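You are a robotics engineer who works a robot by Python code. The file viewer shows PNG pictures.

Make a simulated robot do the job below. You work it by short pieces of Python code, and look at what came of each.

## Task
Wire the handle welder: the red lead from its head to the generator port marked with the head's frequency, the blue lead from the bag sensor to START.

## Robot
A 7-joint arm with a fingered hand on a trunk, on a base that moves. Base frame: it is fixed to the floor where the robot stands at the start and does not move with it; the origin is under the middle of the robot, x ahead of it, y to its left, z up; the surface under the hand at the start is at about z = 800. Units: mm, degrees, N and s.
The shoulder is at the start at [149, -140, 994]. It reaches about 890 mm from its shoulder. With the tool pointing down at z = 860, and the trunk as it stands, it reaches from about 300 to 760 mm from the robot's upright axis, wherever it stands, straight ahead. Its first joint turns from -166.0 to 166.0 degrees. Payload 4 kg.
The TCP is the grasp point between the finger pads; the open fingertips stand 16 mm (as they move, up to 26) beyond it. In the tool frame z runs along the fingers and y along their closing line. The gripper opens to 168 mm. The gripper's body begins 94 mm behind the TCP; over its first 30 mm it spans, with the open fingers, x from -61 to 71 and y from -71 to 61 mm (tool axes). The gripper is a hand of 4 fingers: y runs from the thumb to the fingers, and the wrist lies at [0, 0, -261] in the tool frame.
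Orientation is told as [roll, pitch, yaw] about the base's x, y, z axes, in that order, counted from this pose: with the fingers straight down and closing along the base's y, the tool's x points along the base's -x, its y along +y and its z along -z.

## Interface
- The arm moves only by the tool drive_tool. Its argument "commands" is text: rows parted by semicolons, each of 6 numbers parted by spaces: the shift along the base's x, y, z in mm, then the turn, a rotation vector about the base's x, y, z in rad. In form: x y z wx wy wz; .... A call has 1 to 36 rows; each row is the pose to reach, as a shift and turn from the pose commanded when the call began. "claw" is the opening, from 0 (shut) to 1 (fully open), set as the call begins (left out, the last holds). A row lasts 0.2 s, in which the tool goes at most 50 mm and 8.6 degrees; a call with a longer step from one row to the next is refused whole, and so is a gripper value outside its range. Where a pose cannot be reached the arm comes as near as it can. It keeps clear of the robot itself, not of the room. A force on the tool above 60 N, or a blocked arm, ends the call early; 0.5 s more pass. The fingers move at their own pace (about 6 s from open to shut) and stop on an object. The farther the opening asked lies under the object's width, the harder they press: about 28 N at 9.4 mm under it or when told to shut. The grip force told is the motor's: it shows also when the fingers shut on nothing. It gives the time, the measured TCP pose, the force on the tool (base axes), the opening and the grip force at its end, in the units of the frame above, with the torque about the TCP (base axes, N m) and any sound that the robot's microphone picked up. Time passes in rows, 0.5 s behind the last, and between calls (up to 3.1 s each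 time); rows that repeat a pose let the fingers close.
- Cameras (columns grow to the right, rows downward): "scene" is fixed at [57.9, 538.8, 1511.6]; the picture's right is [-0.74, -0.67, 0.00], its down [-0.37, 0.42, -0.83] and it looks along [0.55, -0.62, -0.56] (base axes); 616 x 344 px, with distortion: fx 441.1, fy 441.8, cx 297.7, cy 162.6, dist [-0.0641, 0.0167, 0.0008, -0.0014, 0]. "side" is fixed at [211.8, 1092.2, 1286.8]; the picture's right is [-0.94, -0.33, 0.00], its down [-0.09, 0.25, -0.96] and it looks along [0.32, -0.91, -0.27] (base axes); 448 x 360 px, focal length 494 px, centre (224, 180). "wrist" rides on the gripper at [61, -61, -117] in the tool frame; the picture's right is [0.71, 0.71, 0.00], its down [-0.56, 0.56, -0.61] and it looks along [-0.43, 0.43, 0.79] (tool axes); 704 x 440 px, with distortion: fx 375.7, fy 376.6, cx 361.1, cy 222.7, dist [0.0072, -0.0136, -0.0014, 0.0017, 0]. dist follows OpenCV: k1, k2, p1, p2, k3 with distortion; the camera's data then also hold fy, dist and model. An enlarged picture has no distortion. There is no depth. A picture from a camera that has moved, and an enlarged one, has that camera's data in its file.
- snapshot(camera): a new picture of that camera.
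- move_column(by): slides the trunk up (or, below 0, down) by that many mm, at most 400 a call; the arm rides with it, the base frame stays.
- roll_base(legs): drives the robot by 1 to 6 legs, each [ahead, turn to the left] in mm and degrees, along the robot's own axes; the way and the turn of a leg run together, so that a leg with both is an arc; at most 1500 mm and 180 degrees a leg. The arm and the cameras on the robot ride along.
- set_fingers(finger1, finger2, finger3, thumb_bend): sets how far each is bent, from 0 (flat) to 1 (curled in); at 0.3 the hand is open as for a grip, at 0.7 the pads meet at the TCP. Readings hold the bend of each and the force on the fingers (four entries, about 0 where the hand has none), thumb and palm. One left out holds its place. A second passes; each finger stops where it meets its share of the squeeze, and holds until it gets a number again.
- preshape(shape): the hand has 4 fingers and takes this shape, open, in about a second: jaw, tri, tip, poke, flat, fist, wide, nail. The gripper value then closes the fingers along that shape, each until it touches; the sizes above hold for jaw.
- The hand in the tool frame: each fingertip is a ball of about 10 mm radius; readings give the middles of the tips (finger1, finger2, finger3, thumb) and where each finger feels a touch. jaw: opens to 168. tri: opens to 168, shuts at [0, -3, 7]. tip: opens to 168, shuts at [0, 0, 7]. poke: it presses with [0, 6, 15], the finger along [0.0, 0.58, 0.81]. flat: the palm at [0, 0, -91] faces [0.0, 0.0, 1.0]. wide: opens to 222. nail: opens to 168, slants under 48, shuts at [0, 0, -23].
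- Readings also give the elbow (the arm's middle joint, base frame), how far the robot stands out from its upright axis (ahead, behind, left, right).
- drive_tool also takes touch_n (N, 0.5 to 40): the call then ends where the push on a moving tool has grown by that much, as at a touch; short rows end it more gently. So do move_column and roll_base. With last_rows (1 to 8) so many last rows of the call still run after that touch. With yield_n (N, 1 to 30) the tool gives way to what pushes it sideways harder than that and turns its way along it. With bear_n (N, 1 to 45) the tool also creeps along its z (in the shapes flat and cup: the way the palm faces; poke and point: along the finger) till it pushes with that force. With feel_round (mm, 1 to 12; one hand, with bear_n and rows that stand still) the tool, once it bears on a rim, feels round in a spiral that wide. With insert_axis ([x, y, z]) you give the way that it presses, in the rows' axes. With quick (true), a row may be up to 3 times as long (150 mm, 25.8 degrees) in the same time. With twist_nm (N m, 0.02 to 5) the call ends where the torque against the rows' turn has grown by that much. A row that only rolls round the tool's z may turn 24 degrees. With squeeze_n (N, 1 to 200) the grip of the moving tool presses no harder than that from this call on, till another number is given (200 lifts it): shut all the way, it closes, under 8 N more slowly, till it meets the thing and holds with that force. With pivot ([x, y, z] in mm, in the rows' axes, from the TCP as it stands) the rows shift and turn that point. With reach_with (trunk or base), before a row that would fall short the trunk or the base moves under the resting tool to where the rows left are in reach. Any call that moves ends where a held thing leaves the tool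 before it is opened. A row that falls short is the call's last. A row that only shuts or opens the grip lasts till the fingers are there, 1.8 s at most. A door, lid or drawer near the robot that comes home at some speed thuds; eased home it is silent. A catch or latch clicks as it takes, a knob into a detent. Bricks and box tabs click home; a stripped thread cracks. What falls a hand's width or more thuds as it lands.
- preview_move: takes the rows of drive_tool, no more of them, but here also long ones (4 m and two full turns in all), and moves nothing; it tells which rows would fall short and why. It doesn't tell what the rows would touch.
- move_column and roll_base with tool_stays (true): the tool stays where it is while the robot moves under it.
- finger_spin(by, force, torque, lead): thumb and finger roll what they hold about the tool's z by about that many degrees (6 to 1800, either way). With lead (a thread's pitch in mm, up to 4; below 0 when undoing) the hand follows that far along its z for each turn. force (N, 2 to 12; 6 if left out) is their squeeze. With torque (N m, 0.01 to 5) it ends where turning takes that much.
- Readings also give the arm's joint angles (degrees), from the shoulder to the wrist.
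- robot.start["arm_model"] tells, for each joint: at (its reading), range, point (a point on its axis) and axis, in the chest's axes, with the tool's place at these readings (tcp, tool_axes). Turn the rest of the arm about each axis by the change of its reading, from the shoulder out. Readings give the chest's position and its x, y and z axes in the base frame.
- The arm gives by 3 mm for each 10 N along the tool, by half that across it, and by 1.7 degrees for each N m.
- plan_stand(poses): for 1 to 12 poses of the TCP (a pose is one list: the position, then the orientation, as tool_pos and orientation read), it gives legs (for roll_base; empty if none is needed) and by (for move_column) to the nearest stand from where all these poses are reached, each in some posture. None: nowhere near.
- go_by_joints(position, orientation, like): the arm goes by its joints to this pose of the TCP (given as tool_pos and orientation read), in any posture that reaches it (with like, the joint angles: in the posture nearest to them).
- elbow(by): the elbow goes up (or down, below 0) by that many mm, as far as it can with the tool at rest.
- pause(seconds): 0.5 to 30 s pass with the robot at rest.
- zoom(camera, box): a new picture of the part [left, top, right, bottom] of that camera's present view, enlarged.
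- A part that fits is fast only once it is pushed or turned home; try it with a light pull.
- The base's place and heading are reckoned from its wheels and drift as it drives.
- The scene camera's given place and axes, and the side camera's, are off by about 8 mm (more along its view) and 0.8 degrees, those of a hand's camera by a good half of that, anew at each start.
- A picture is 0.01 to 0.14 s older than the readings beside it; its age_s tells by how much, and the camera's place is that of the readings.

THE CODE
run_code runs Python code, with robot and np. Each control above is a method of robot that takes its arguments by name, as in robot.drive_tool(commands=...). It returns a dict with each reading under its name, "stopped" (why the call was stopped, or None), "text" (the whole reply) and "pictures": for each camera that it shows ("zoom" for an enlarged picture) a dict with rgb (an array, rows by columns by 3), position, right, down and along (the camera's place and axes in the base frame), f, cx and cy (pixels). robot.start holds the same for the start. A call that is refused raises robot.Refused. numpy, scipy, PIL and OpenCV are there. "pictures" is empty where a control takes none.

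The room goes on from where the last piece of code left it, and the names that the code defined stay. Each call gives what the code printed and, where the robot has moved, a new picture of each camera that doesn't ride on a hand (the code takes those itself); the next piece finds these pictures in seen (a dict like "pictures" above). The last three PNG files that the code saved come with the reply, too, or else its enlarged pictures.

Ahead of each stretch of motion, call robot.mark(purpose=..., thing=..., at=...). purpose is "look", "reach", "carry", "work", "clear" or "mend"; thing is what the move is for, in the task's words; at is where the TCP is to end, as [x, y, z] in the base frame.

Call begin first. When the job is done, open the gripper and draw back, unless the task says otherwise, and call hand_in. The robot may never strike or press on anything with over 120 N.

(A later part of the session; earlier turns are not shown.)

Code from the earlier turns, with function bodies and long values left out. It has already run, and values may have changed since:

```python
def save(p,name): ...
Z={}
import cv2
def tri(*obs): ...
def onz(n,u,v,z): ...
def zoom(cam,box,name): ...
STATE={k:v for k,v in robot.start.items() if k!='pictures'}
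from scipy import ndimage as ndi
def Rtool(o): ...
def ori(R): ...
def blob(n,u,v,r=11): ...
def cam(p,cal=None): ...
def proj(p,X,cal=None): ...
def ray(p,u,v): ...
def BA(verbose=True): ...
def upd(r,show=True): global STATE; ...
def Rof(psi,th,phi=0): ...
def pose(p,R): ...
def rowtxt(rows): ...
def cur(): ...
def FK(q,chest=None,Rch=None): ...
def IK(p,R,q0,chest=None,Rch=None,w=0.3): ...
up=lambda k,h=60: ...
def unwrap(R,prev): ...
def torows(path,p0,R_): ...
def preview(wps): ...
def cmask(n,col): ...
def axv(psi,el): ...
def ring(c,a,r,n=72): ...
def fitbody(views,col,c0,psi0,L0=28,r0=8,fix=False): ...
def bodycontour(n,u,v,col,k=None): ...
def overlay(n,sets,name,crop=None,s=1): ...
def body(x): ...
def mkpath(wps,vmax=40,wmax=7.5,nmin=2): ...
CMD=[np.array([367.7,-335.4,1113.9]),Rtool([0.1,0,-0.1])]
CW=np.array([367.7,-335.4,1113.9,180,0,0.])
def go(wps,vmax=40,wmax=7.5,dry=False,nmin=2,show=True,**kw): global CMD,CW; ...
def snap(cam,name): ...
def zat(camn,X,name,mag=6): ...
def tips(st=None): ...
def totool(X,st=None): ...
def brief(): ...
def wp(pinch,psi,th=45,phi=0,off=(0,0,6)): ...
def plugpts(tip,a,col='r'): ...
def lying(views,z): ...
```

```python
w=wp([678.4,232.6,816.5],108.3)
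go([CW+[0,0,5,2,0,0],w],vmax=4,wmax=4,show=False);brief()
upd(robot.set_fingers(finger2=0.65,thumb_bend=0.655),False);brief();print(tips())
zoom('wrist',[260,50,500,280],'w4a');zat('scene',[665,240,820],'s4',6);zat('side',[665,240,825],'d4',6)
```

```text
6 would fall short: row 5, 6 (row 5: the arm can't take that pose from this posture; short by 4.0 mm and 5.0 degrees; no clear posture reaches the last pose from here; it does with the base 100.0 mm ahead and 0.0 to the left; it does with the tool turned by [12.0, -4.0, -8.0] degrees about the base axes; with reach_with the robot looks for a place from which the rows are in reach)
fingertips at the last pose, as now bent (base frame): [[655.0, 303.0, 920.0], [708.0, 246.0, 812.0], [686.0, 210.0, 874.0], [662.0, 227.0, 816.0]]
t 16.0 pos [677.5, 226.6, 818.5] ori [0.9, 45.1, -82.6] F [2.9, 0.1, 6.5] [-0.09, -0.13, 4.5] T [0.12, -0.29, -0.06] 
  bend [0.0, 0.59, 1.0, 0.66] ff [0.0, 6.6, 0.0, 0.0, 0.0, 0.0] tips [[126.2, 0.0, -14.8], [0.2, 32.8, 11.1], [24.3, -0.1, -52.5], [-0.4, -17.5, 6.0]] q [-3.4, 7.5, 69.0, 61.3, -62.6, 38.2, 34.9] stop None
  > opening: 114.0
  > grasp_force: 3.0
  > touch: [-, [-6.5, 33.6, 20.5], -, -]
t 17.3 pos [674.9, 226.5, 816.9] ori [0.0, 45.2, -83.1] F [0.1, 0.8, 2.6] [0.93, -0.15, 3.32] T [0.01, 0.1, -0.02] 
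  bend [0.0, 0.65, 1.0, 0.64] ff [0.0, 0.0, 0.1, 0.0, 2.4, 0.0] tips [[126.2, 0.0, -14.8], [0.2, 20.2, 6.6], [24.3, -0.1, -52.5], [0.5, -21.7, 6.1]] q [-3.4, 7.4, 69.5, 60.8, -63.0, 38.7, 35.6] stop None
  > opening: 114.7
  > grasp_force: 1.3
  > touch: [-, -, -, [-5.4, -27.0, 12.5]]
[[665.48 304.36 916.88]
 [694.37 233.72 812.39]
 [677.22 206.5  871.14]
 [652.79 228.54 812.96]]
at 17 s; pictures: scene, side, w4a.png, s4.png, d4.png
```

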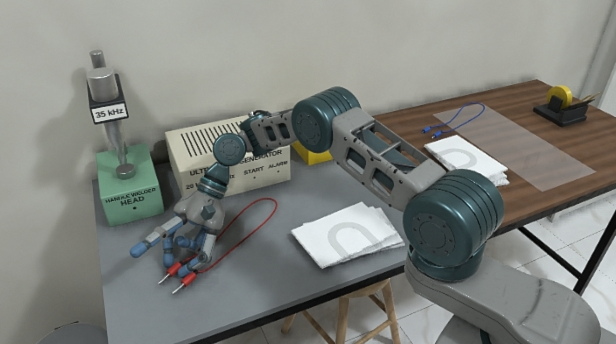

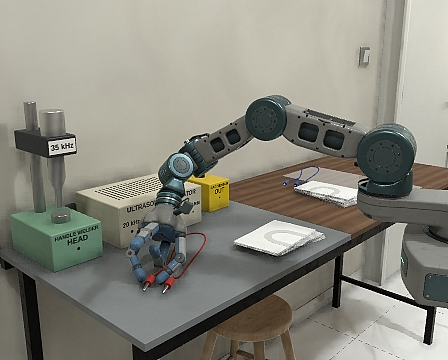

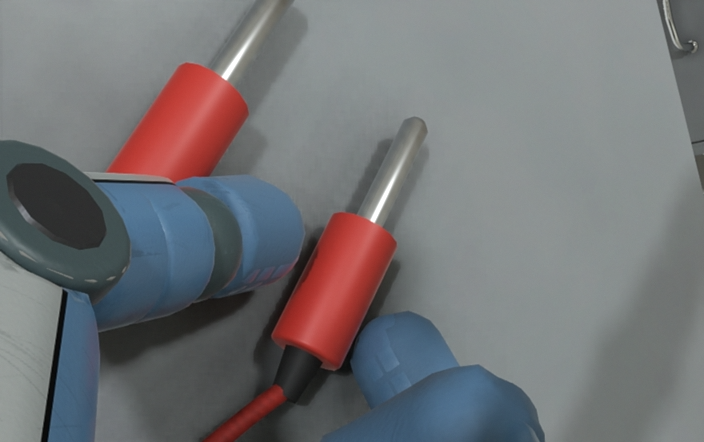

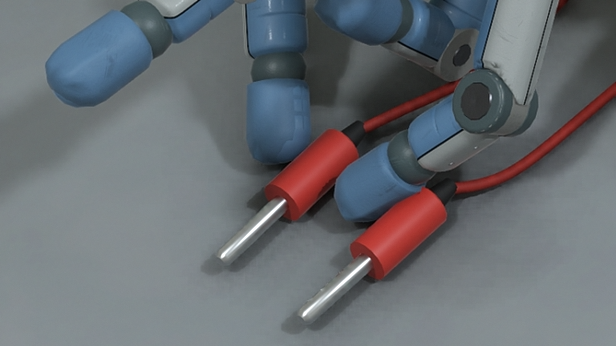

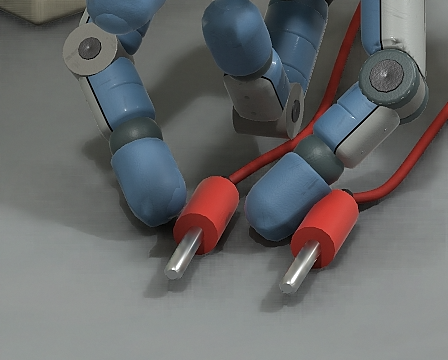

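```python
def go(wps,vmax=40,wmax=7.5,dry=False,nmin=2,show=False,**kw):
    global CMD,CW
    path=mkpath([CW]+list(wps),vmax,wmax,nmin)
    txt=rowtxt(torows(path,*CMD))
    pv=robot.preview_move(commands=txt)['text']
    if dry: print(len(path),pv);return
    if not pv.startswith('every row'): raise RuntimeError(pv)
    r=upd(robot.drive_tool(commands=txt,**kw),show)
    CW=np.array(wps[-1],float);CMD=list(path[-1])
    if r['stopped']:
        CMD=list(cur());CW[:3]=CMD[0];print('STOPPED',r['stopped'])
    brief()
    return r
print(tri(('w4a',417,121),('s4',221,260),('d4',172,273)))
lying([('w4a',(417,121),(291,394)),('s4',(221,260),(362,126))],808.8)
for nm,o in {'th tip':[('s4',366,190),('d4',275,211),('w4a',250,235)],'f2 tip':[('s4',277,133),('d4',155,196),('w4a',398,358)]}.items():
    X,e=tri(*o);print(nm,X,totool(X),e)
```

```text
(array([666.59, 277.78, 808.51]), array([0.12, 0.41, 0.35]))
w4a tip [666.58 277.47 808.8 ] rear [682.35 212.79 808.8 ] len 66.6 psi 103.7
s4 tip [665.84 278.14 808.8 ] rear [680.6  210.66 808.8 ] len 69.1 psi 102.3
th tip [652.96 228.83 811.42] [ -0.41 -21.5    7.37] [0.43 0.72 0.95]
f2 tip [696.5  234.17 812.05] [ 0.09 22.37  6.98] [0.53 0.05 0.49]
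at 17 s; pictures: none, as the robot has not moved
```

```python
go([CW+[2.6,0.6,1.3,4,0,0]],vmax=4,wmax=4)
upd(robot.set_fingers(finger2=0.675,thumb_bend=0.67),False);brief();print(tips())
zoom('wrist',[260,50,500,280],'w4a');zat('scene',[665,240,820],'s4',6);zat('side',[665,240,825],'d4',6)
```

```text
t 18.5 pos [678.6, 227.8, 817.9] ori [-0.1, 44.7, -79.0] F [0.1, 0.0, 0.5] None T [-0.01, 0.0, -0.01] 
  bend [0.0, 0.65, 1.0, 0.65] ff [0.0, 0.0, 0.0, 0.0, 0.2, 0.0] tips [[126.2, 0.0, -14.8], [0.3, 20.3, 5.9], [24.3, -0.1, -52.5], [-0.5, -21.2, 6.5]] q [-1.2, 4.4, 79.1, 41.0, -73.1, 44.5, 47.1] stop None
  > opening: 114.7
  > grasp_force: 0.0
t 19.8 pos [678.6, 227.8, 817.7] ori [-0.1, 44.8, -78.9] F [-0.4, -0.1, 0.4] [0.03, 0.14, 0.48] T [-0.01, -0.01, -0.01] 
  bend [0.0, 0.67, 1.0, 0.67] ff [0.1, 1.0, 0.1, 0.0, 1.5, 0.0] tips [[126.2, 0.0, -14.8], [0.3, 14.9, 6.5], [24.3, -0.1, -52.5], [0.0, -15.4, 6.3]] q [-1.1, 4.3, 79.5, 40.3, -73.5, 44.5, 47.4] stop None
  > opening: 113.6
  > grasp_force: 1.0
  > touch: [-, [-2.4, 7.4, 8.1], -, [-2.9, -9.3, 11.4]]
[[663.39 305.44 917.13]
 [692.28 235.39 813.28]
 [682.39 208.42 872.08]
 [662.63 229.17 813.25]]
at 20 s; pictures: scene, side, w4a.png, s4.png, d4.png
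```

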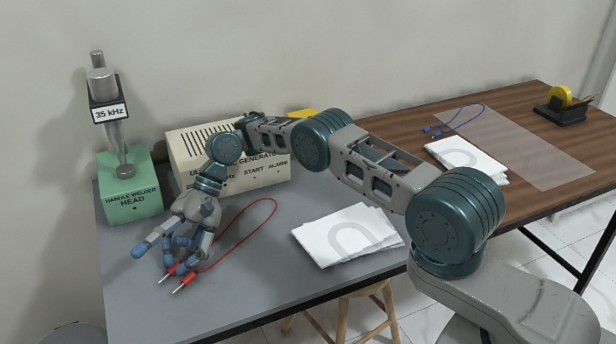

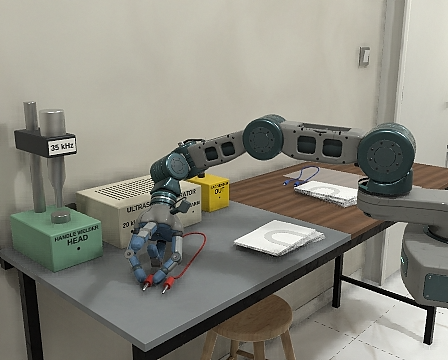

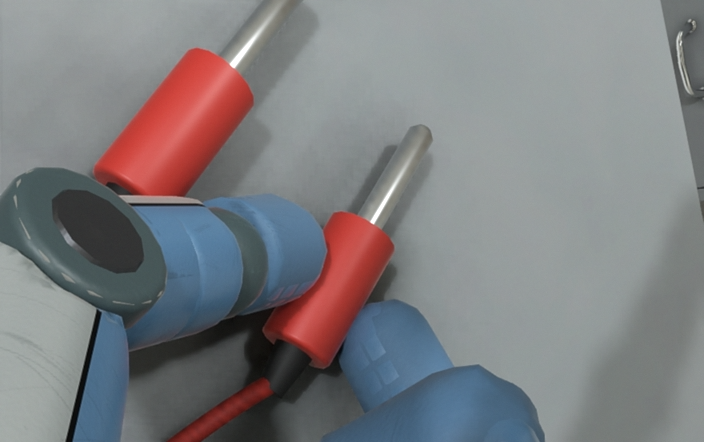

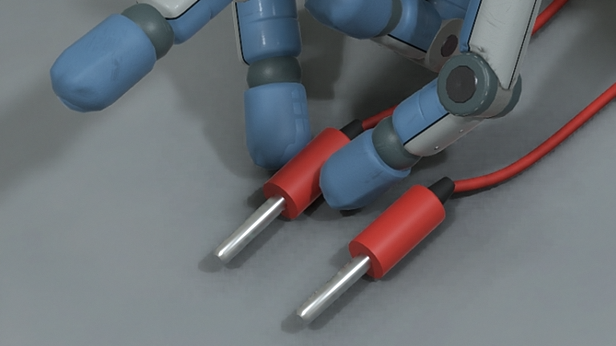

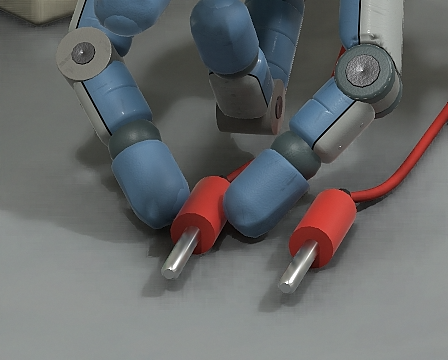

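```python
robot.mark(purpose='reach',thing='red lead plug',at=[678,228,817])
go([CW+[0,0,-0.8,0,0,0]],vmax=4,nmin=1)
upd(robot.set_fingers(finger2=0.73,thumb_bend=0.73),False);brief();print(tips())
zoom('wrist',[260,50,500,280],'w4a');zat('scene',[665,240,820],'s4',6);zat('side',[665,240,825],'d4',6)
```

```text
STOPPED stopped in row 1: the held thing left the tool; the commanded pose is now the measured one
t 21.5 pos [678.6, 227.3, 818.3] ori [-0.1, 44.8, -78.9] F [-0.3, 0.2, 0.5] None T [0.01, 0.04, 0.02] 
  bend [0.0, 0.67, 1.0, 0.68] ff [0.0, 0.7, 0.0, 0.1, 1.6, 0.0] tips [[126.2, 0.0, -14.8], [0.0, 15.6, 5.8], [24.3, -0.1, -52.5], [-0.2, -16.9, 8.5]] q [-1.0, 4.2, 79.5, 40.2, -73.6, 44.6, 47.6] stop stopped in row 1: the held thing left the tool; the commanded pose is now the measured one
  > opening: 114.0
  > grasp_force: 1.6
  > touch: [-, [-2.0, 8.5, 8.3], -, [-3.6, -12.0, 14.6]]
  > stopped in row 1: the held thing left the tool; the commanded pose is now the measured one
t 22.4 pos [678.1, 227.6, 819.5] ori [0.3, 45.0, -78.8] F [-0.2, 0.0, 4.8] [-0.71, -0.59, 3.49] T [0.05, -0.03, 0.0] 
  bend [0.0, 0.64, 1.0, 0.7] ff [0.1, 12.5, 0.0, 0.0, 9.4, 0.0] tips [[126.2, 0.0, -14.8], [0.1, 19.3, 10.5], [24.3, -0.1, -52.5], [0.4, -9.5, 7.0]] q [-1.0, 4.3, 79.4, 40.2, -73.7, 44.5, 47.5] stop None
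  > opening: 113.1
  > grasp_force: 10.8
  > touch: [-, [-2.6, 13.9, 13.3], -, [-2.2, -2.7, 9.8]]
[[662.72 304.86 919.2 ]
 [695.64 238.64 812.22]
 [681.61 207.97 873.8 ]
 [667.79 230.93 814.8 ]]
at 22 s; pictures: scene, side, w4a.png, s4.png, d4.png
```

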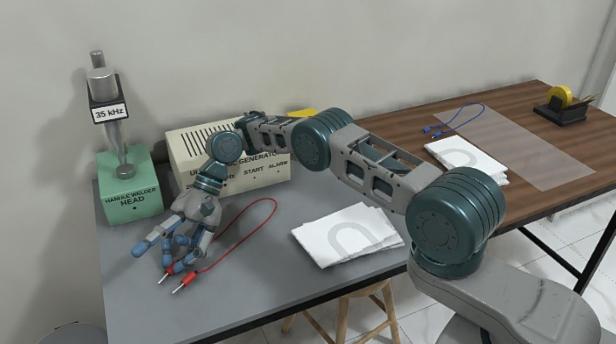

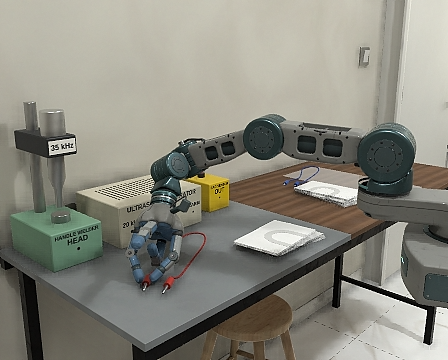

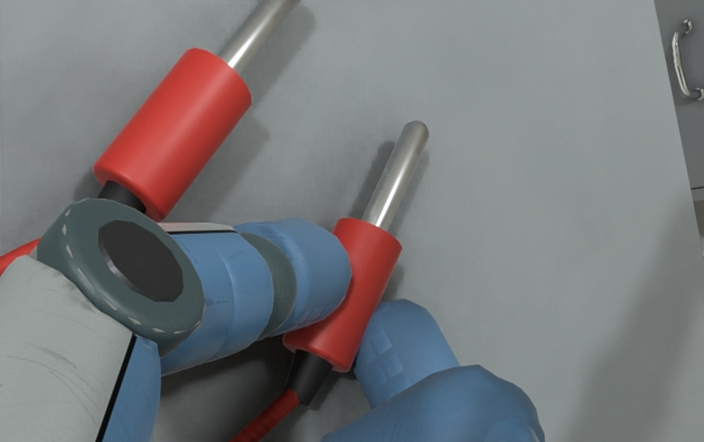

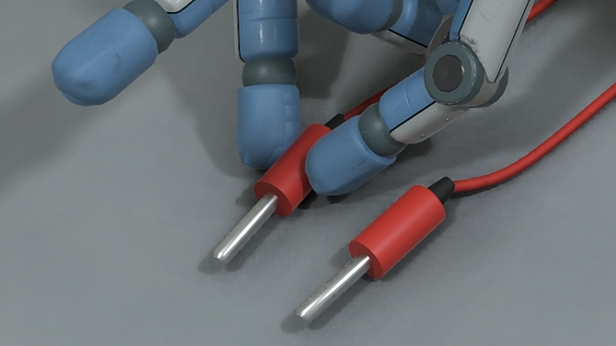

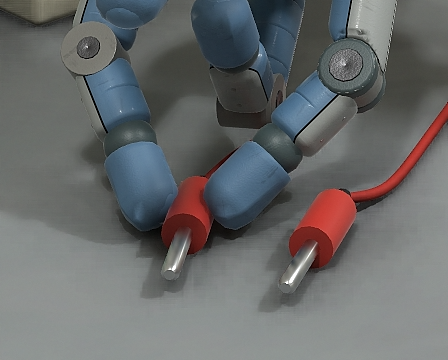

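```python
robot.mark(purpose='carry',thing='red lead plug',at=[815,226,846])
go([CW+[2,0,40,-3,0,0]],vmax=10);print(tips())
X=tips()[[1,3]].mean(0)
zoom('wrist',[260,50,500,280],'w5a');zat('scene',X+[0,15,0],'s5',6);zat('side',X+[0,15,0],'d5',6)
```

```text
STOPPED stopped in row 5: the held thing left the tool; the commanded pose is now the measured one
t 23.5 pos [681.3, 227.5, 844.7] ori [0.3, 45.0, -81.5] F [0.8, 0.4, 0.2] None T [-0.04, 0.02, 0.01] 
  bend [0.0, 0.68, 1.0, 0.71] ff [0.0, 0.0, 0.0, 0.1, 0.1, 0.0] tips [[126.2, 0.0, -14.8], [0.5, 11.8, 8.5], [24.3, -0.1, -52.5], [0.2, -3.1, 4.5]] q [-2.5, 6.4, 69.6, 53.9, -68.8, 42.1, 43.0] stop stopped in row 5: the held thing left the tool; the commanded pose is now the measured one
  > opening: 112.4
  > grasp_force: 0.1
  > stopped in row 5: the held thing left the tool; the commanded pose is now the measured one
[[669.58 305.4  944.4 ]
 [692.08 235.5  839.09]
 [683.88 207.72 899.  ]
 [677.76 230.34 841.65]]
at 24 s; pictures: scene, side, w5a.png, s5.png, d5.png
```

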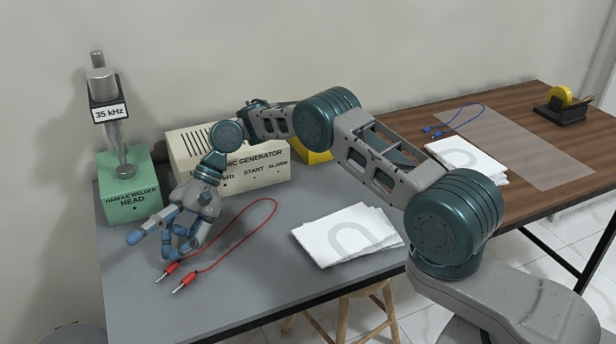

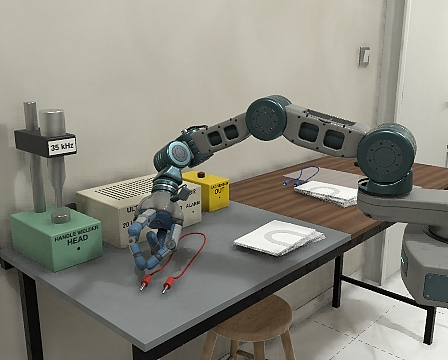

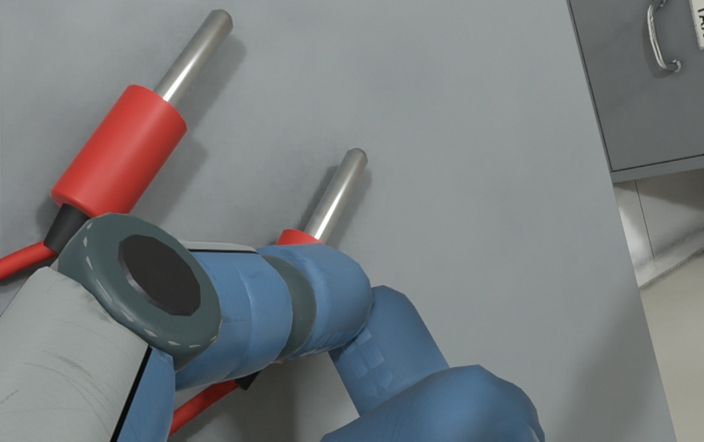

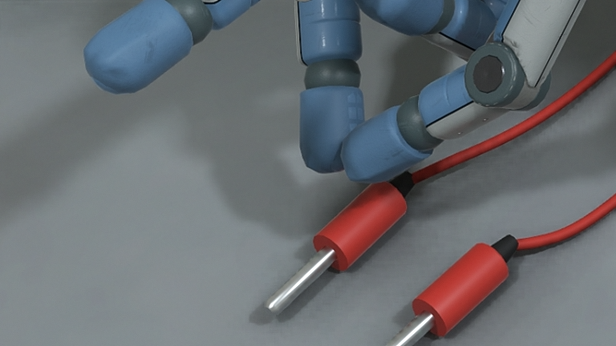

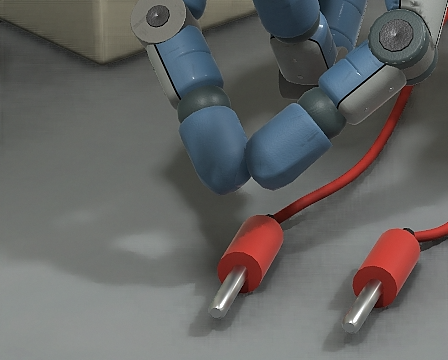

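```python
st=Z['s4']['state']
for nm,o in {'th tip':[('s4',336,165),('d4',235,199),('w4a',297,272)],'f2 tip':[('s4',270,138),('d4',148,199),('w4a',398,345)],'pin':[('s4',221,260),('d4',169,273),('w4a',418,125)]}.items():
    X,e=tri(*o);print(nm,X,totool(X,st),e)
for nm,o in {'th tip':[('s5',371,152),('d5',273,160),('w5a',317,297)],'f2 tip':[('s5',328,143),('d5',222,165),('w5a',378,332)],'pin':[('s5',269,306),('d5',214,313),('w5a',360,152)]}.items():
    X,e=tri(*o);print(nm,X,totool(X),e)
X=tips()[[1,3]].mean(0)
zat('wrist',X,'t1',4);zat('side',X,'t2',14);zat('scene',X,'t3',14)
```

```text
th tip [667.53 229.81 813.82] [-1.03 -9.97  6.94] [0.25 0.32 0.08]
f2 tip [696.84 237.65 812.38] [-0.64 20.29  9.54] [0.35 0.44 0.31]
pin [666.97 277.92 808.33] [28.54 -1.38 44.32] [0.55 0.89 0.34]
th tip [676.98 229.63 842.36] [ 0.29 -3.97  3.58] [0.07 0.67 0.64]
f2 tip [693.84 235.66 840.17] [ 1.2  13.57  7.67] [0.39 0.59 0.63]
pin [674.54 279.04 808.43] [11.1  0.6 62.4] [0.45 0.49 0.57]
at 24 s; pictures: t1.png, t2.png, t3.png
```

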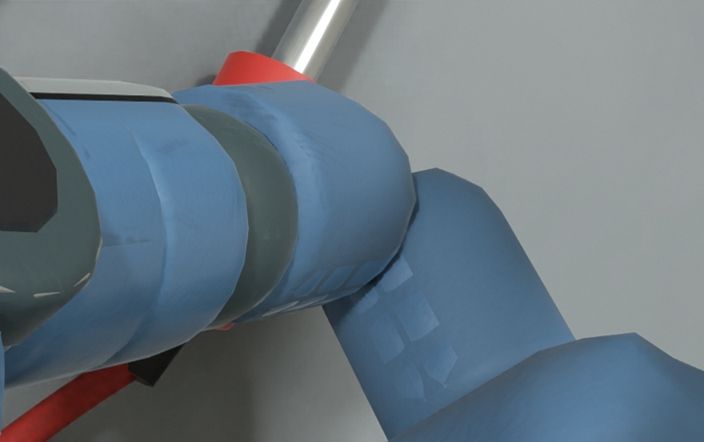

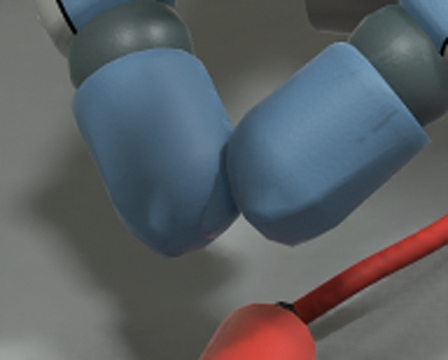

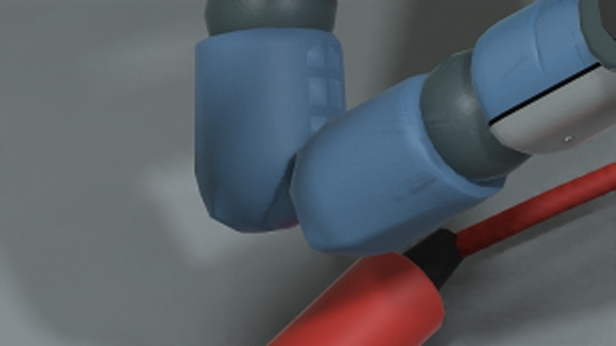

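```python
print(tri(('s5',411,177),('w5a',238,386)))
lying([('s5',(269,306),(411,177))],808.5)
print(tri(('s5',328,254),('d5',238,272)))
robot.mark(purpose='mend',thing='red lead plug',at=[683,228,816])
upd(robot.set_fingers(finger2=0.63,thumb_bend=0.63),False);brief();print(tips())
zoom('wrist',[260,50,500,280],'w5a');zat('scene',[675,240,825],'s5',6);zat('side',[675,240,825],'d5',6)
```

```text
(array([689.36, 212.09, 808.05]), array([1.27, 1.27]))
s5 tip [674.48 278.6  808.5 ] rear [687.57 211.83 808.5 ] len 68.0 psi 101.1
(array([679.07, 252.32, 809.22]), array([0.42, 0.42]))
t 24.5 pos [681.4, 227.4, 844.5] ori [0.2, 45.0, -81.5] F [-0.3, 0.9, -0.3] [0.01, 0.01, -0.09] T [0.0, 0.0, -0.04] 
  bend [0.0, 0.63, 1.0, 0.63] ff [0.0, 0.0, 0.0, 0.1, 0.0, 0.0] tips [[126.2, 0.0, -14.8], [-0.6, 23.6, 7.3], [24.3, -0.1, -52.5], [0.1, -24.0, 5.9]] q [-2.5, 6.3, 69.7, 53.8, -69.0, 42.1, 43.1] stop None
  > opening: 115.3
  > grasp_force: 0.1
[[669.71 305.3  944.2 ]
 [704.07 235.52 838.97]
 [684.07 207.64 898.81]
 [657.05 228.11 840.34]]
at 25 s; pictures: scene, side, w5a.png, s5.png, d5.png
```

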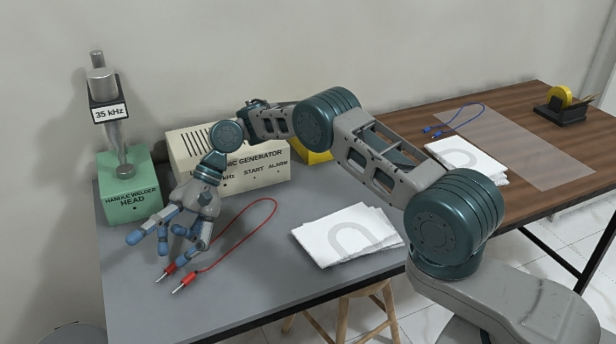

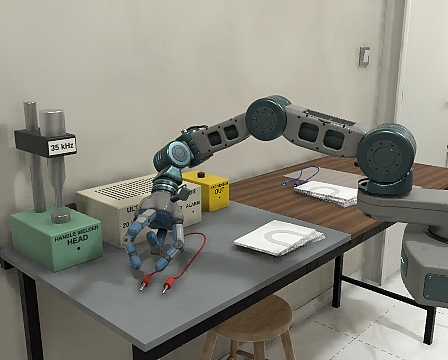

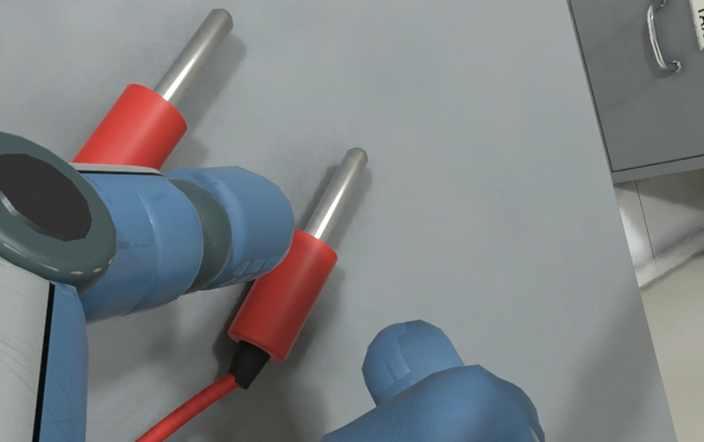

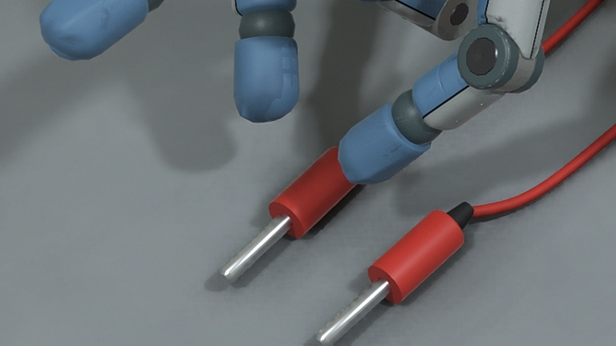

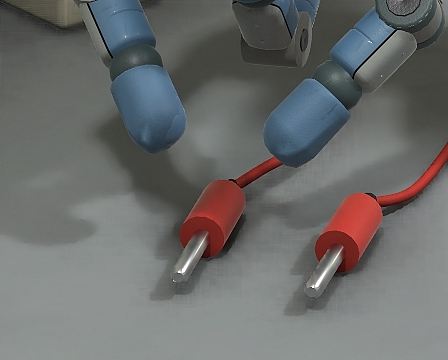

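```python
w=wp([682.9,233.8,811.6],100,43)
go([w+[0,0,12,0,0,0],w],vmax=8);print(tips())
upd(robot.set_fingers(finger2=0.66,thumb_bend=0.66),False);brief();print(tips())
zoom('wrist',[260,50,500,280],'w5a');zat('scene',[675,240,815],'s5',6);zat('side',[675,240,815],'d5',8)
```

```text
t 26.0 pos [682.6, 230.4, 816.4] ori [0.0, 43.0, -80.0] F [0.3, 1.0, 0.0] None T [0.07, -0.01, 0.03] 
  bend [0.0, 0.63, 1.0, 0.63] ff [0.0, 0.3, 0.0, 0.0, 0.2, 0.0] tips [[126.2, 0.0, -14.8], [-0.2, 24.2, 5.5], [24.3, -0.1, -52.5], [0.1, -24.0, 5.9]] q [-2.4, 4.8, 76.1, 45.4, -68.9, 44.5, 44.3] stop None
  > opening: 115.3
  > grasp_force: 0.1
[[668.33 311.35 913.29]
 [705.81 238.15 812.24]
 [685.63 212.62 871.37]
 [658.25 230.27 812.15]]
t 27.2 pos [682.9, 229.9, 816.7] ori [0.0, 43.0, -80.1] F [0.3, 0.3, 0.9] [0.03, 0.0, 0.82] T [0.01, 0.01, -0.04] 
  bend [0.0, 0.66, 1.0, 0.66] ff [0.0, 0.1, 0.0, 0.1, 1.3, 0.0] tips [[126.2, 0.0, -14.8], [-0.5, 18.0, 6.6], [24.3, -0.1, -52.5], [-0.3, -17.5, 6.5]] q [-2.3, 4.9, 76.0, 45.4, -68.9, 44.6, 44.4] stop None
  > opening: 114.3
  > grasp_force: 0.8
  > touch: [-, -, -, [-6.8, -18.0, 18.2]]
[[668.77 310.88 913.59]
 [699.92 237.07 811.53]
 [685.9  212.12 871.67]
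 [664.94 231.04 811.74]]
at 27 s; pictures: scene, side, w5a.png, s5.png, d5.png
```

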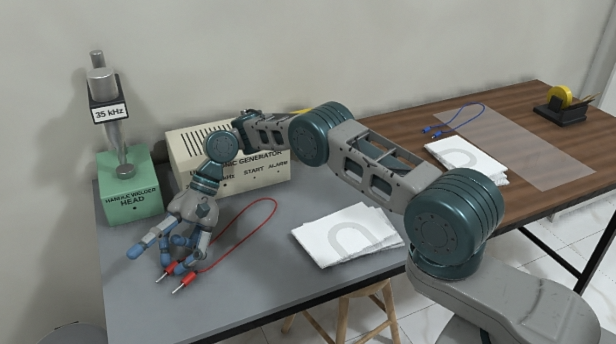

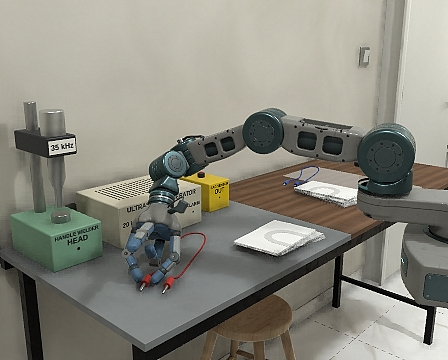

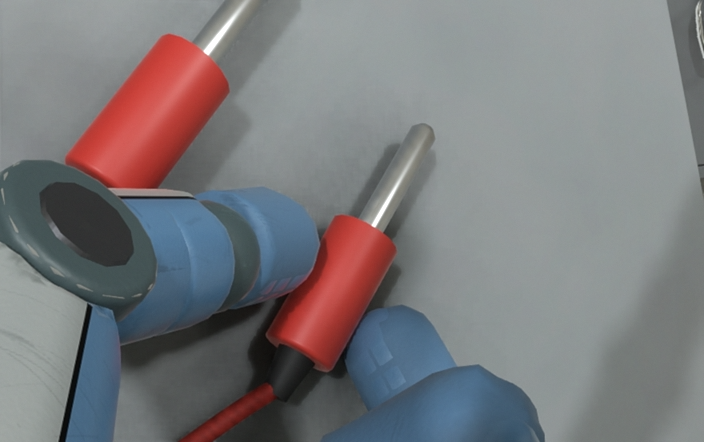

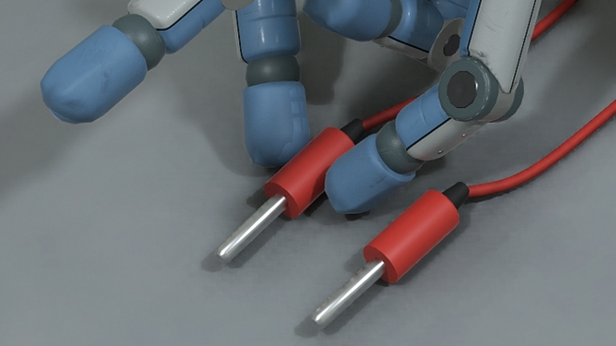

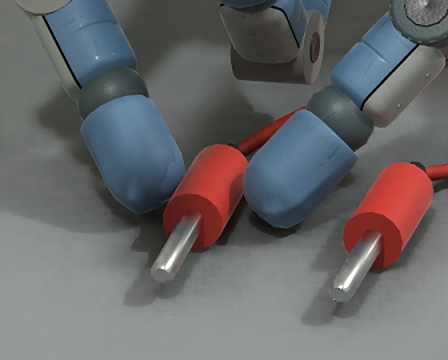

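```python
upd(robot.set_fingers(finger2=0.684,thumb_bend=0.682),False);brief();print(tips())
zoom('wrist',[260,50,500,280],'w5a');zat('scene',[675,240,815],'s5',6);zat('side',[675,240,815],'d5',8)
```

```text
t 28.6 pos [682.7, 231.0, 817.2] ori [-0.1, 43.0, -80.0] F [-1.1, -0.5, 1.4] [-0.15, -0.24, 2.75] T [-0.01, 0.02, 0.02] 
  bend [0.0, 0.69, 1.0, 0.67] ff [0.0, 1.8, 0.0, 0.0, 3.1, 0.0] tips [[126.2, 0.0, -14.8], [-0.6, 12.5, 5.9], [24.3, -0.1, -52.5], [-0.3, -17.5, 6.5]] q [-2.3, 4.9, 76.0, 45.5, -69.0, 44.6, 44.4] stop None
  > opening: 114.3
  > grasp_force: 2.3
  > touch: [-, [-1.6, 4.6, 9.0], -, [-2.6, -14.0, 12.5]]
[[668.45 311.96 914.09]
 [694.37 236.71 812.46]
 [685.82 213.24 872.17]
 [664.73 232.09 812.26]]
at 29 s; pictures: scene, side, w5a.png, s5.png, d5.png
```

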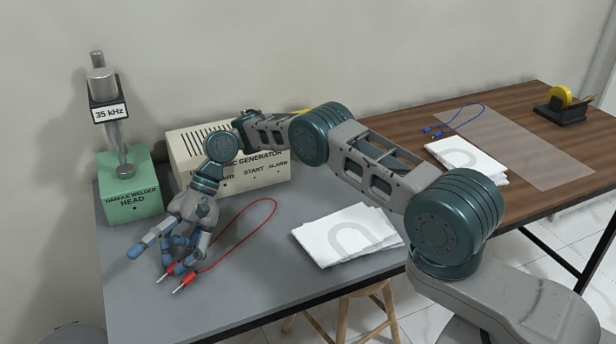

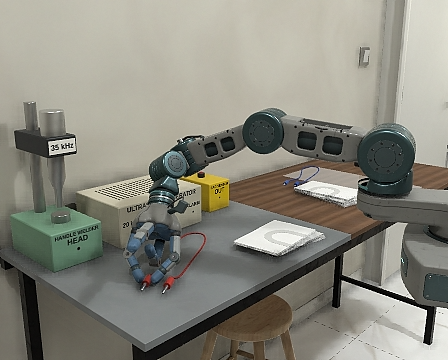

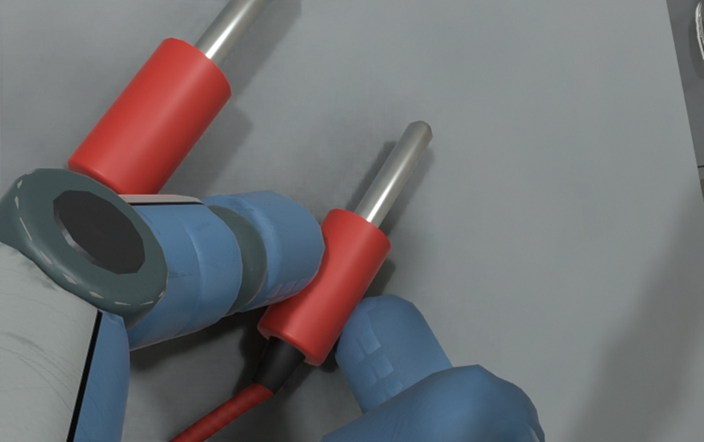

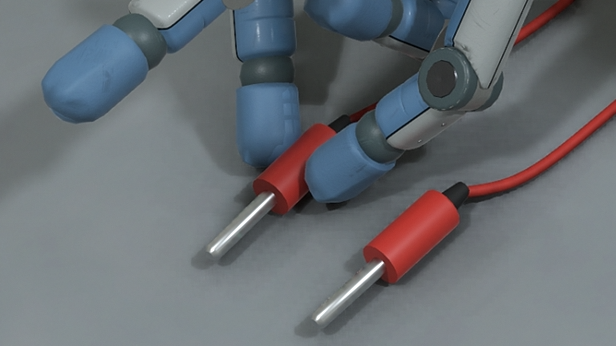

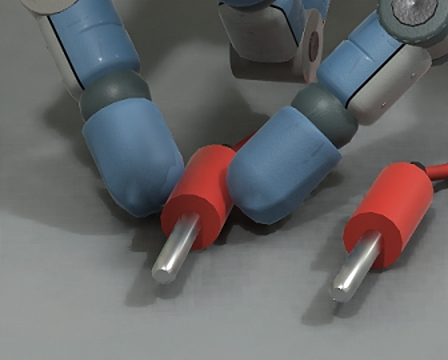

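```python
def redcent(n,col='r'):
    m=cv2.morphologyEx(cmask(n,col).astype(np.uint8),cv2.MORPH_OPEN,np.ones((13,13),np.uint8));lab,k=ndi.label(m)
    return [(np.round(ndi.center_of_mass(lab==i)[::-1],1).tolist(),int((lab==i).sum())) for i in range(1,k+1)]
for n in ['w5a','s5','d5']: print(n,redcent(n))
def ball(n,c,r=10):
    o,_=cam(Z[n]);a=(c-o)/np.linalg.norm(c-o);return ring(c,a,r,36)
t=tips()
for i,(n,cr,s) in enumerate([('w5a',[150,90,520,430],2),('s5',[170,60,430,290],3),('d5',[60,60,380,310],3)]):
    overlay(n,[ball(n,t[1]),ball(n,t[3]),plugpts(np.array([674.5,279,808.5]),axv(100.5,0))],'o%d.png'%i,cr,s)
```

```text
w5a [([153.3, 120.8], 14176), ([328.7, 287.0], 9282), ([223.6, 414.1], 1874)]
s5 [([291.3, 169.5], 2791), ([412.9, 233.8], 4376)]
d5 [([201.9, 194.3], 4478), ([393.8, 207.4], 5671)]
at 29 s; pictures: o0.png, o1.png, o2.png
```

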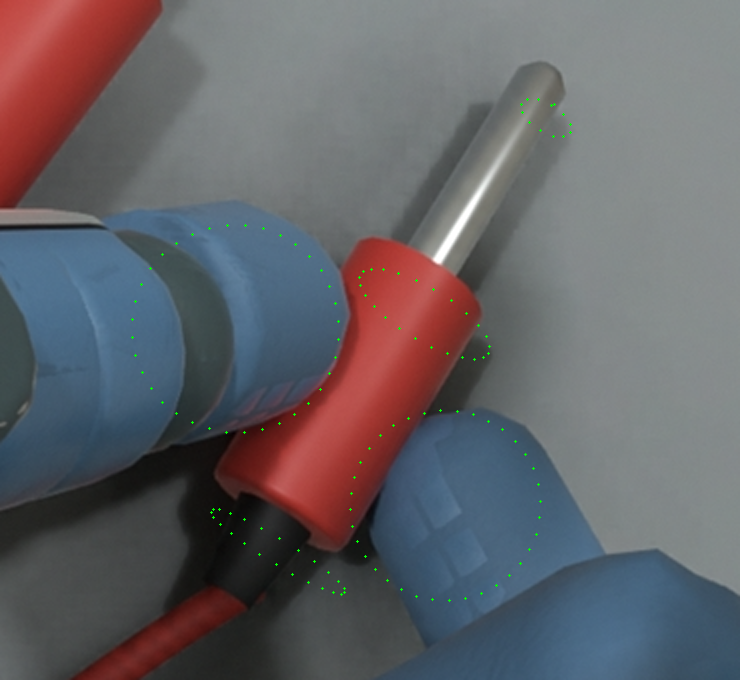

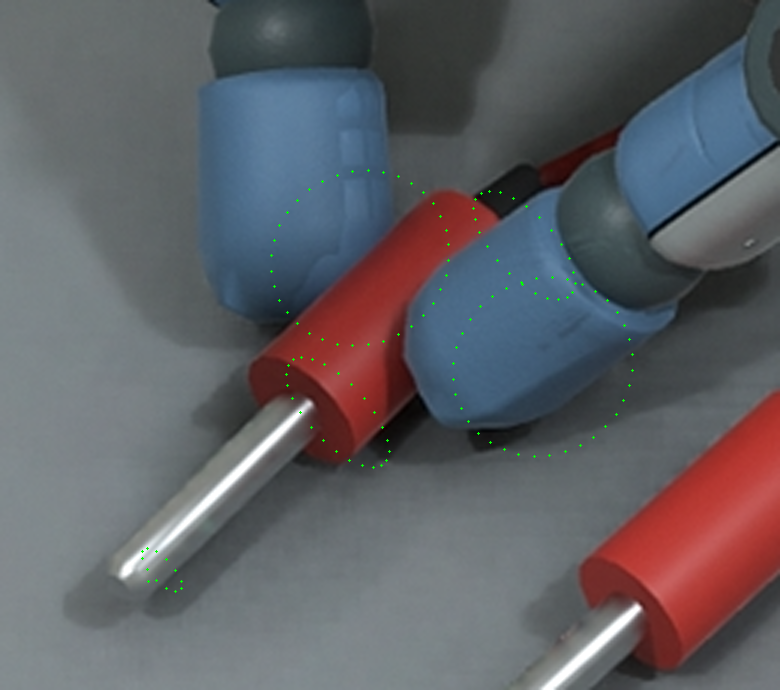

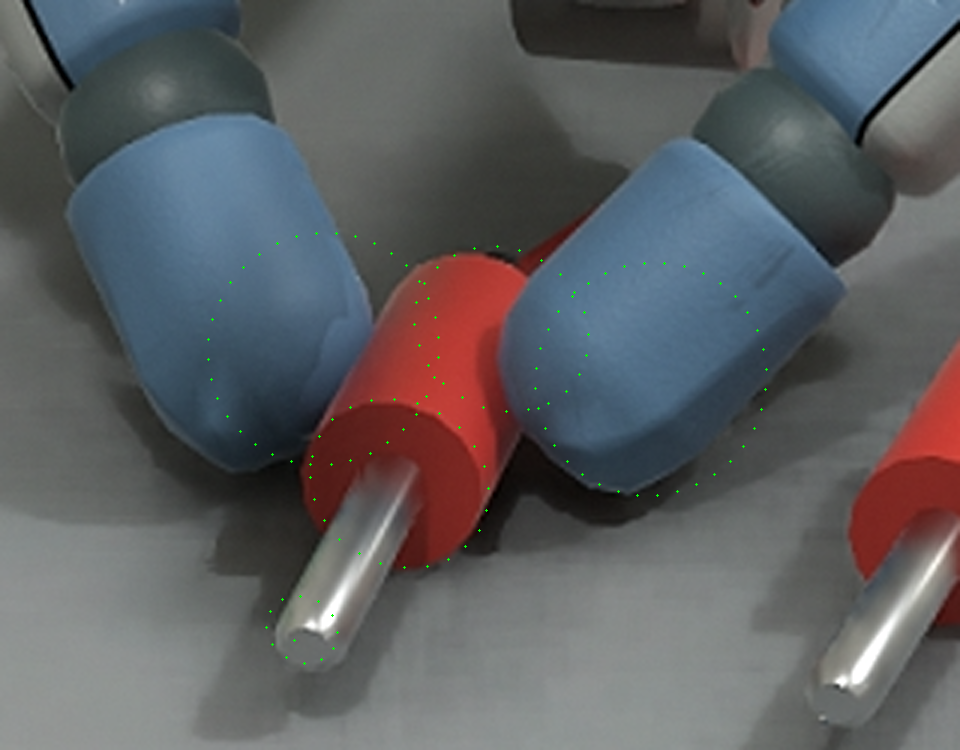

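```python
for n in ['w5a','s5','d5']: print(n,Z[n]['age_s'])
for i in range(3):
    zoom('wrist',[260,50,500,280],'w5b');zat('scene',[675,240,815],'s5b',6);zat('side',[675,240,815],'d5b',8)
    for n in ['w5b','s5b','d5b']: print(n,Z[n]['age_s'],redcent(n))
print(STATE['text'])
```

```text
w5a 0.037
s5 0.024
d5 0.023
w5b 0.039 [([154.5, 112.8], 13271), ([312.4, 279.7], 10028), ([192.1, 406.9], 2459)]
s5b 0.042 [([319.8, 177.7], 3062), ([412.9, 233.6], 4413)]
d5b 0.024 [([230.2, 194.4], 4674), ([393.6, 207.4], 5703)]
w5b 0.039 [([154.5, 112.8], 13269), ([312.3, 279.7], 10028), ([192.0, 406.9], 2460)]
s5b 0.042 [([320.2, 177.6], 3067), ([412.9, 233.6], 4413)]
d5b 0.024 [([230.3, 194.3], 4695), ([393.5, 207.4], 5690)]
w5b 0.039 [([154.5, 112.8], 13271), ([312.3, 279.8], 10037), ([192.3, 406.7], 2476)]
s5b 0.042 [([319.7, 177.8], 3070), ([412.9, 233.6], 4409)]
d5b 0.024 [([230.3, 194.3], 4689), ([393.5, 207.4], 5688)]
t: 28.6
tool_pos: [682.7, 231.0, 817.2]
orientation: [-0.1, 43.0, -80.0]
wrist_force: [-1.1, -0.5, 1.4]
mean force: [-0.15, -0.24, 2.75]
ft_torque: [-0.01, 0.02, 0.02]
opening: 114.3
grasp_force: 2.3
shape: fingers
bend: [0.0, 0.69, 1.0, 0.67]
finger forces: [0.0, 1.8, 0.0, 0.0, 3.1, 0.0]
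fingertips: [[126.2, 0.0, -14.8], [-0.6, 12.5, 5.9], [24.3, -0.1, -52.5], [-0.3, -17.5, 6.5]]
touch: [-, [-1.6, 4.6, 9.0], -, [-2.6, -14.0, 12.5]]
joint angles: [-2.3, 4.9, 76.0, 45.5, -69.0, 44.6, 44.4]
elbow: [490.7, -4.2, 1101.2]
trunk travel left (down, up): [-558.0, 32.0]
robot x, y, heading: [4.4, 1.5, -0.0]
stands out: [769.0, 255.0, 323.0, 267.0]
chest position: [-0.4, 0.1, 1074.3]
chest axes: [[1.0, 0.0, 0.0002], [0.0, 1.0, 0.0001], [-0.0002, -0.0001, 1.0]]
at 30 s; pictures: w5b.png, s5b.png, d5b.png
```

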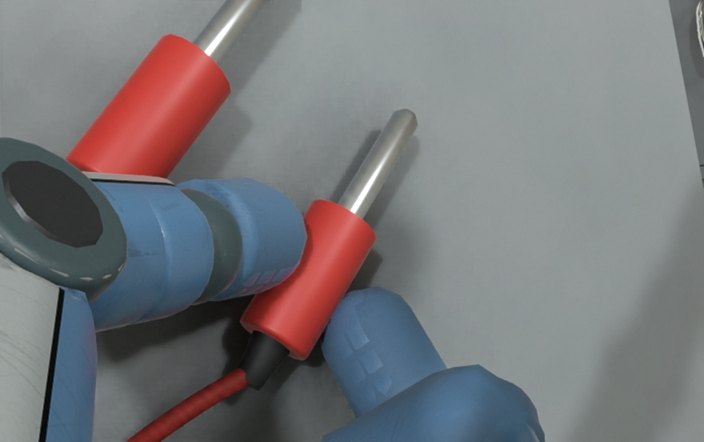

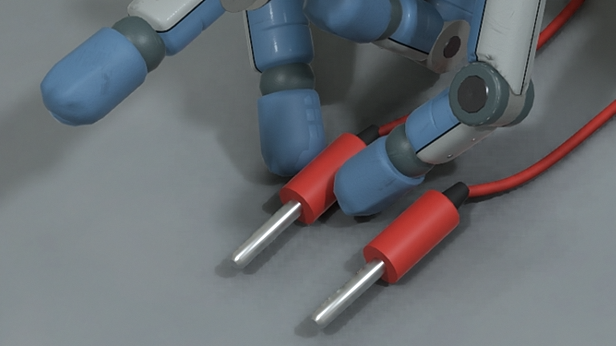

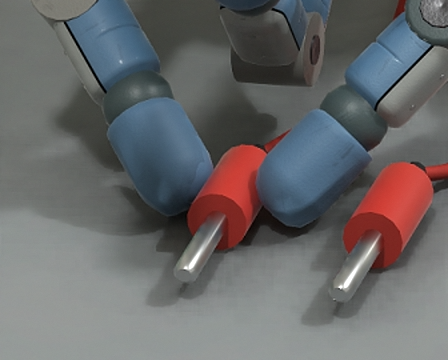

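```python
for i in range(4):
    upd(robot.pause(seconds=0.5),False);s=STATE
    zoom('wrist',[260,50,500,280],'w5b')
    print(s['t'],s['bend'],s['finger forces'],s['fingertips'][1],s['fingertips'][3],s.get('mean force'),s.get('touch'),redcent('w5b')[1])
```

```text
30.1 [0.0, 0.67, 1.0, 0.7] [0.1, 6.1, 0.0, 0.0, 10.5, 0.0] [0.1, 13.8, 8.8] [0.4, -13.9, 10.2] [-1.34, -1.0, 4.57] [None, [-1.5, 7.8, 10.0], None, [-1.7, -8.6, 12.9]] ([335.6, 287.5], 8413)
30.9 [0.0, 0.69, 1.0, 0.65] [0.1, 4.1, 0.0, 0.0, 4.9, 0.1] [0.1, 11.1, 7.5] [0.0, -18.4, 4.6] [0.16, 0.33, 1.95] [None, [-2.1, 4.0, 7.9], None, [-1.4, -10.7, 7.8]] ([319.1, 284.8], 8812)
31.4 [0.0, 0.68, 1.0, 0.67] [0.0, 4.4, 0.0, 0.0, 6.1, 0.0] [-0.2, 12.1, 7.2] [0.5, -16.3, 7.8] [-1.11, -0.9, 2.16] [None, [-2.5, 5.7, 8.7], None, [-0.8, -10.1, 9.6]] ([324.4, 286.4], 8632)
31.9 [0.0, 0.69, 1.0, 0.67] [0.0, 4.5, 0.0, 0.1, 6.0, 0.0] [-0.2, 12.1, 7.2] [0.5, -16.3, 7.8] [-1.43, -0.41, 2.81] [None, [-2.2, 5.3, 8.4], None, [-0.9, -10.1, 9.4]] ([324.5, 286.7], 8666)
at 32 s; pictures: scene, side, w5b.png
```

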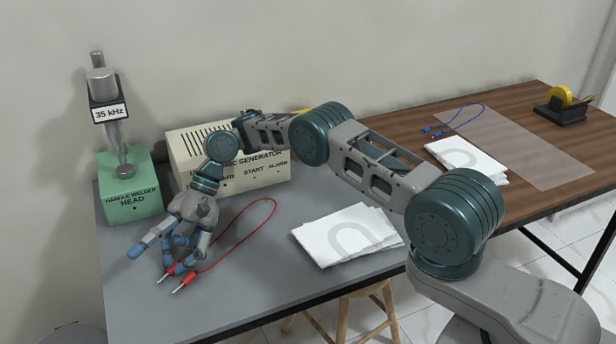

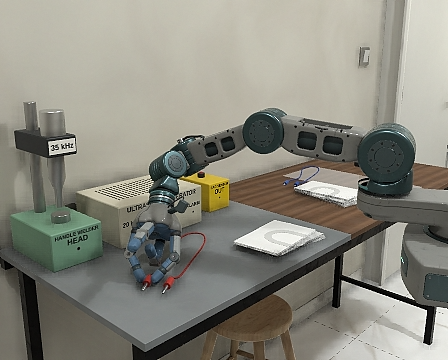

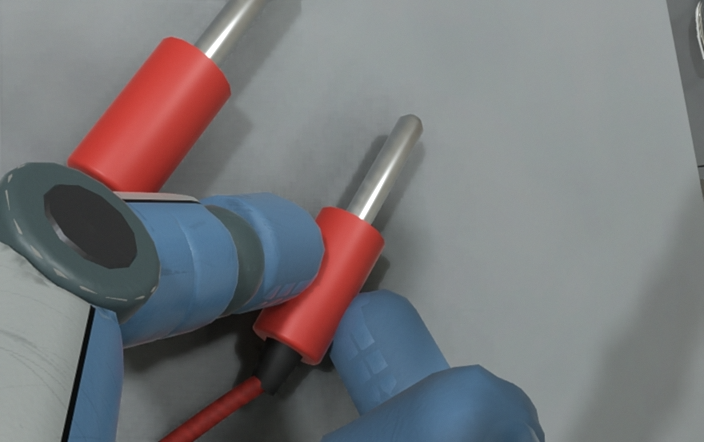

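```python
robot.mark(purpose='carry',thing='red lead plug',at=[815,226,846])
go([CW+[0,0,25,-2,0,0]],vmax=5);print(tips())
X=tips()[[1,3]].mean(0)
zoom('wrist',[260,50,500,280],'w6');zat('scene',X+[0,15,0],'s6',6);zat('side',X+[0,15,0],'d6',8)
```

```text
t 33.8 pos [683.3, 230.1, 842.2] ori [-0.2, 42.7, -81.8] F [-0.4, 0.1, -0.6] None T [0.02, 0.0, 0.04] 
  bend [0.0, 0.68, 1.0, 0.67] ff [0.0, 4.2, 0.0, 0.1, 4.4, 0.1] tips [[126.2, 0.0, -14.8], [-1.0, 12.5, 8.1], [24.3, -0.1, -52.5], [0.5, -16.3, 7.8]] q [-2.9, 5.6, 69.3, 53.2, -67.0, 43.5, 43.4] stop None
  > opening: 113.9
  > grasp_force: 4.5
  > touch: [-, [-1.7, 6.1, 7.5], -, [-0.8, -8.7, 8.3]]
[[671.55 311.97 938.66]
 [694.96 236.62 835.54]
 [685.91 212.55 897.26]
 [666.34 233.33 836.85]]
at 34 s; pictures: scene, side, w6.png, s6.png, d6.png
```

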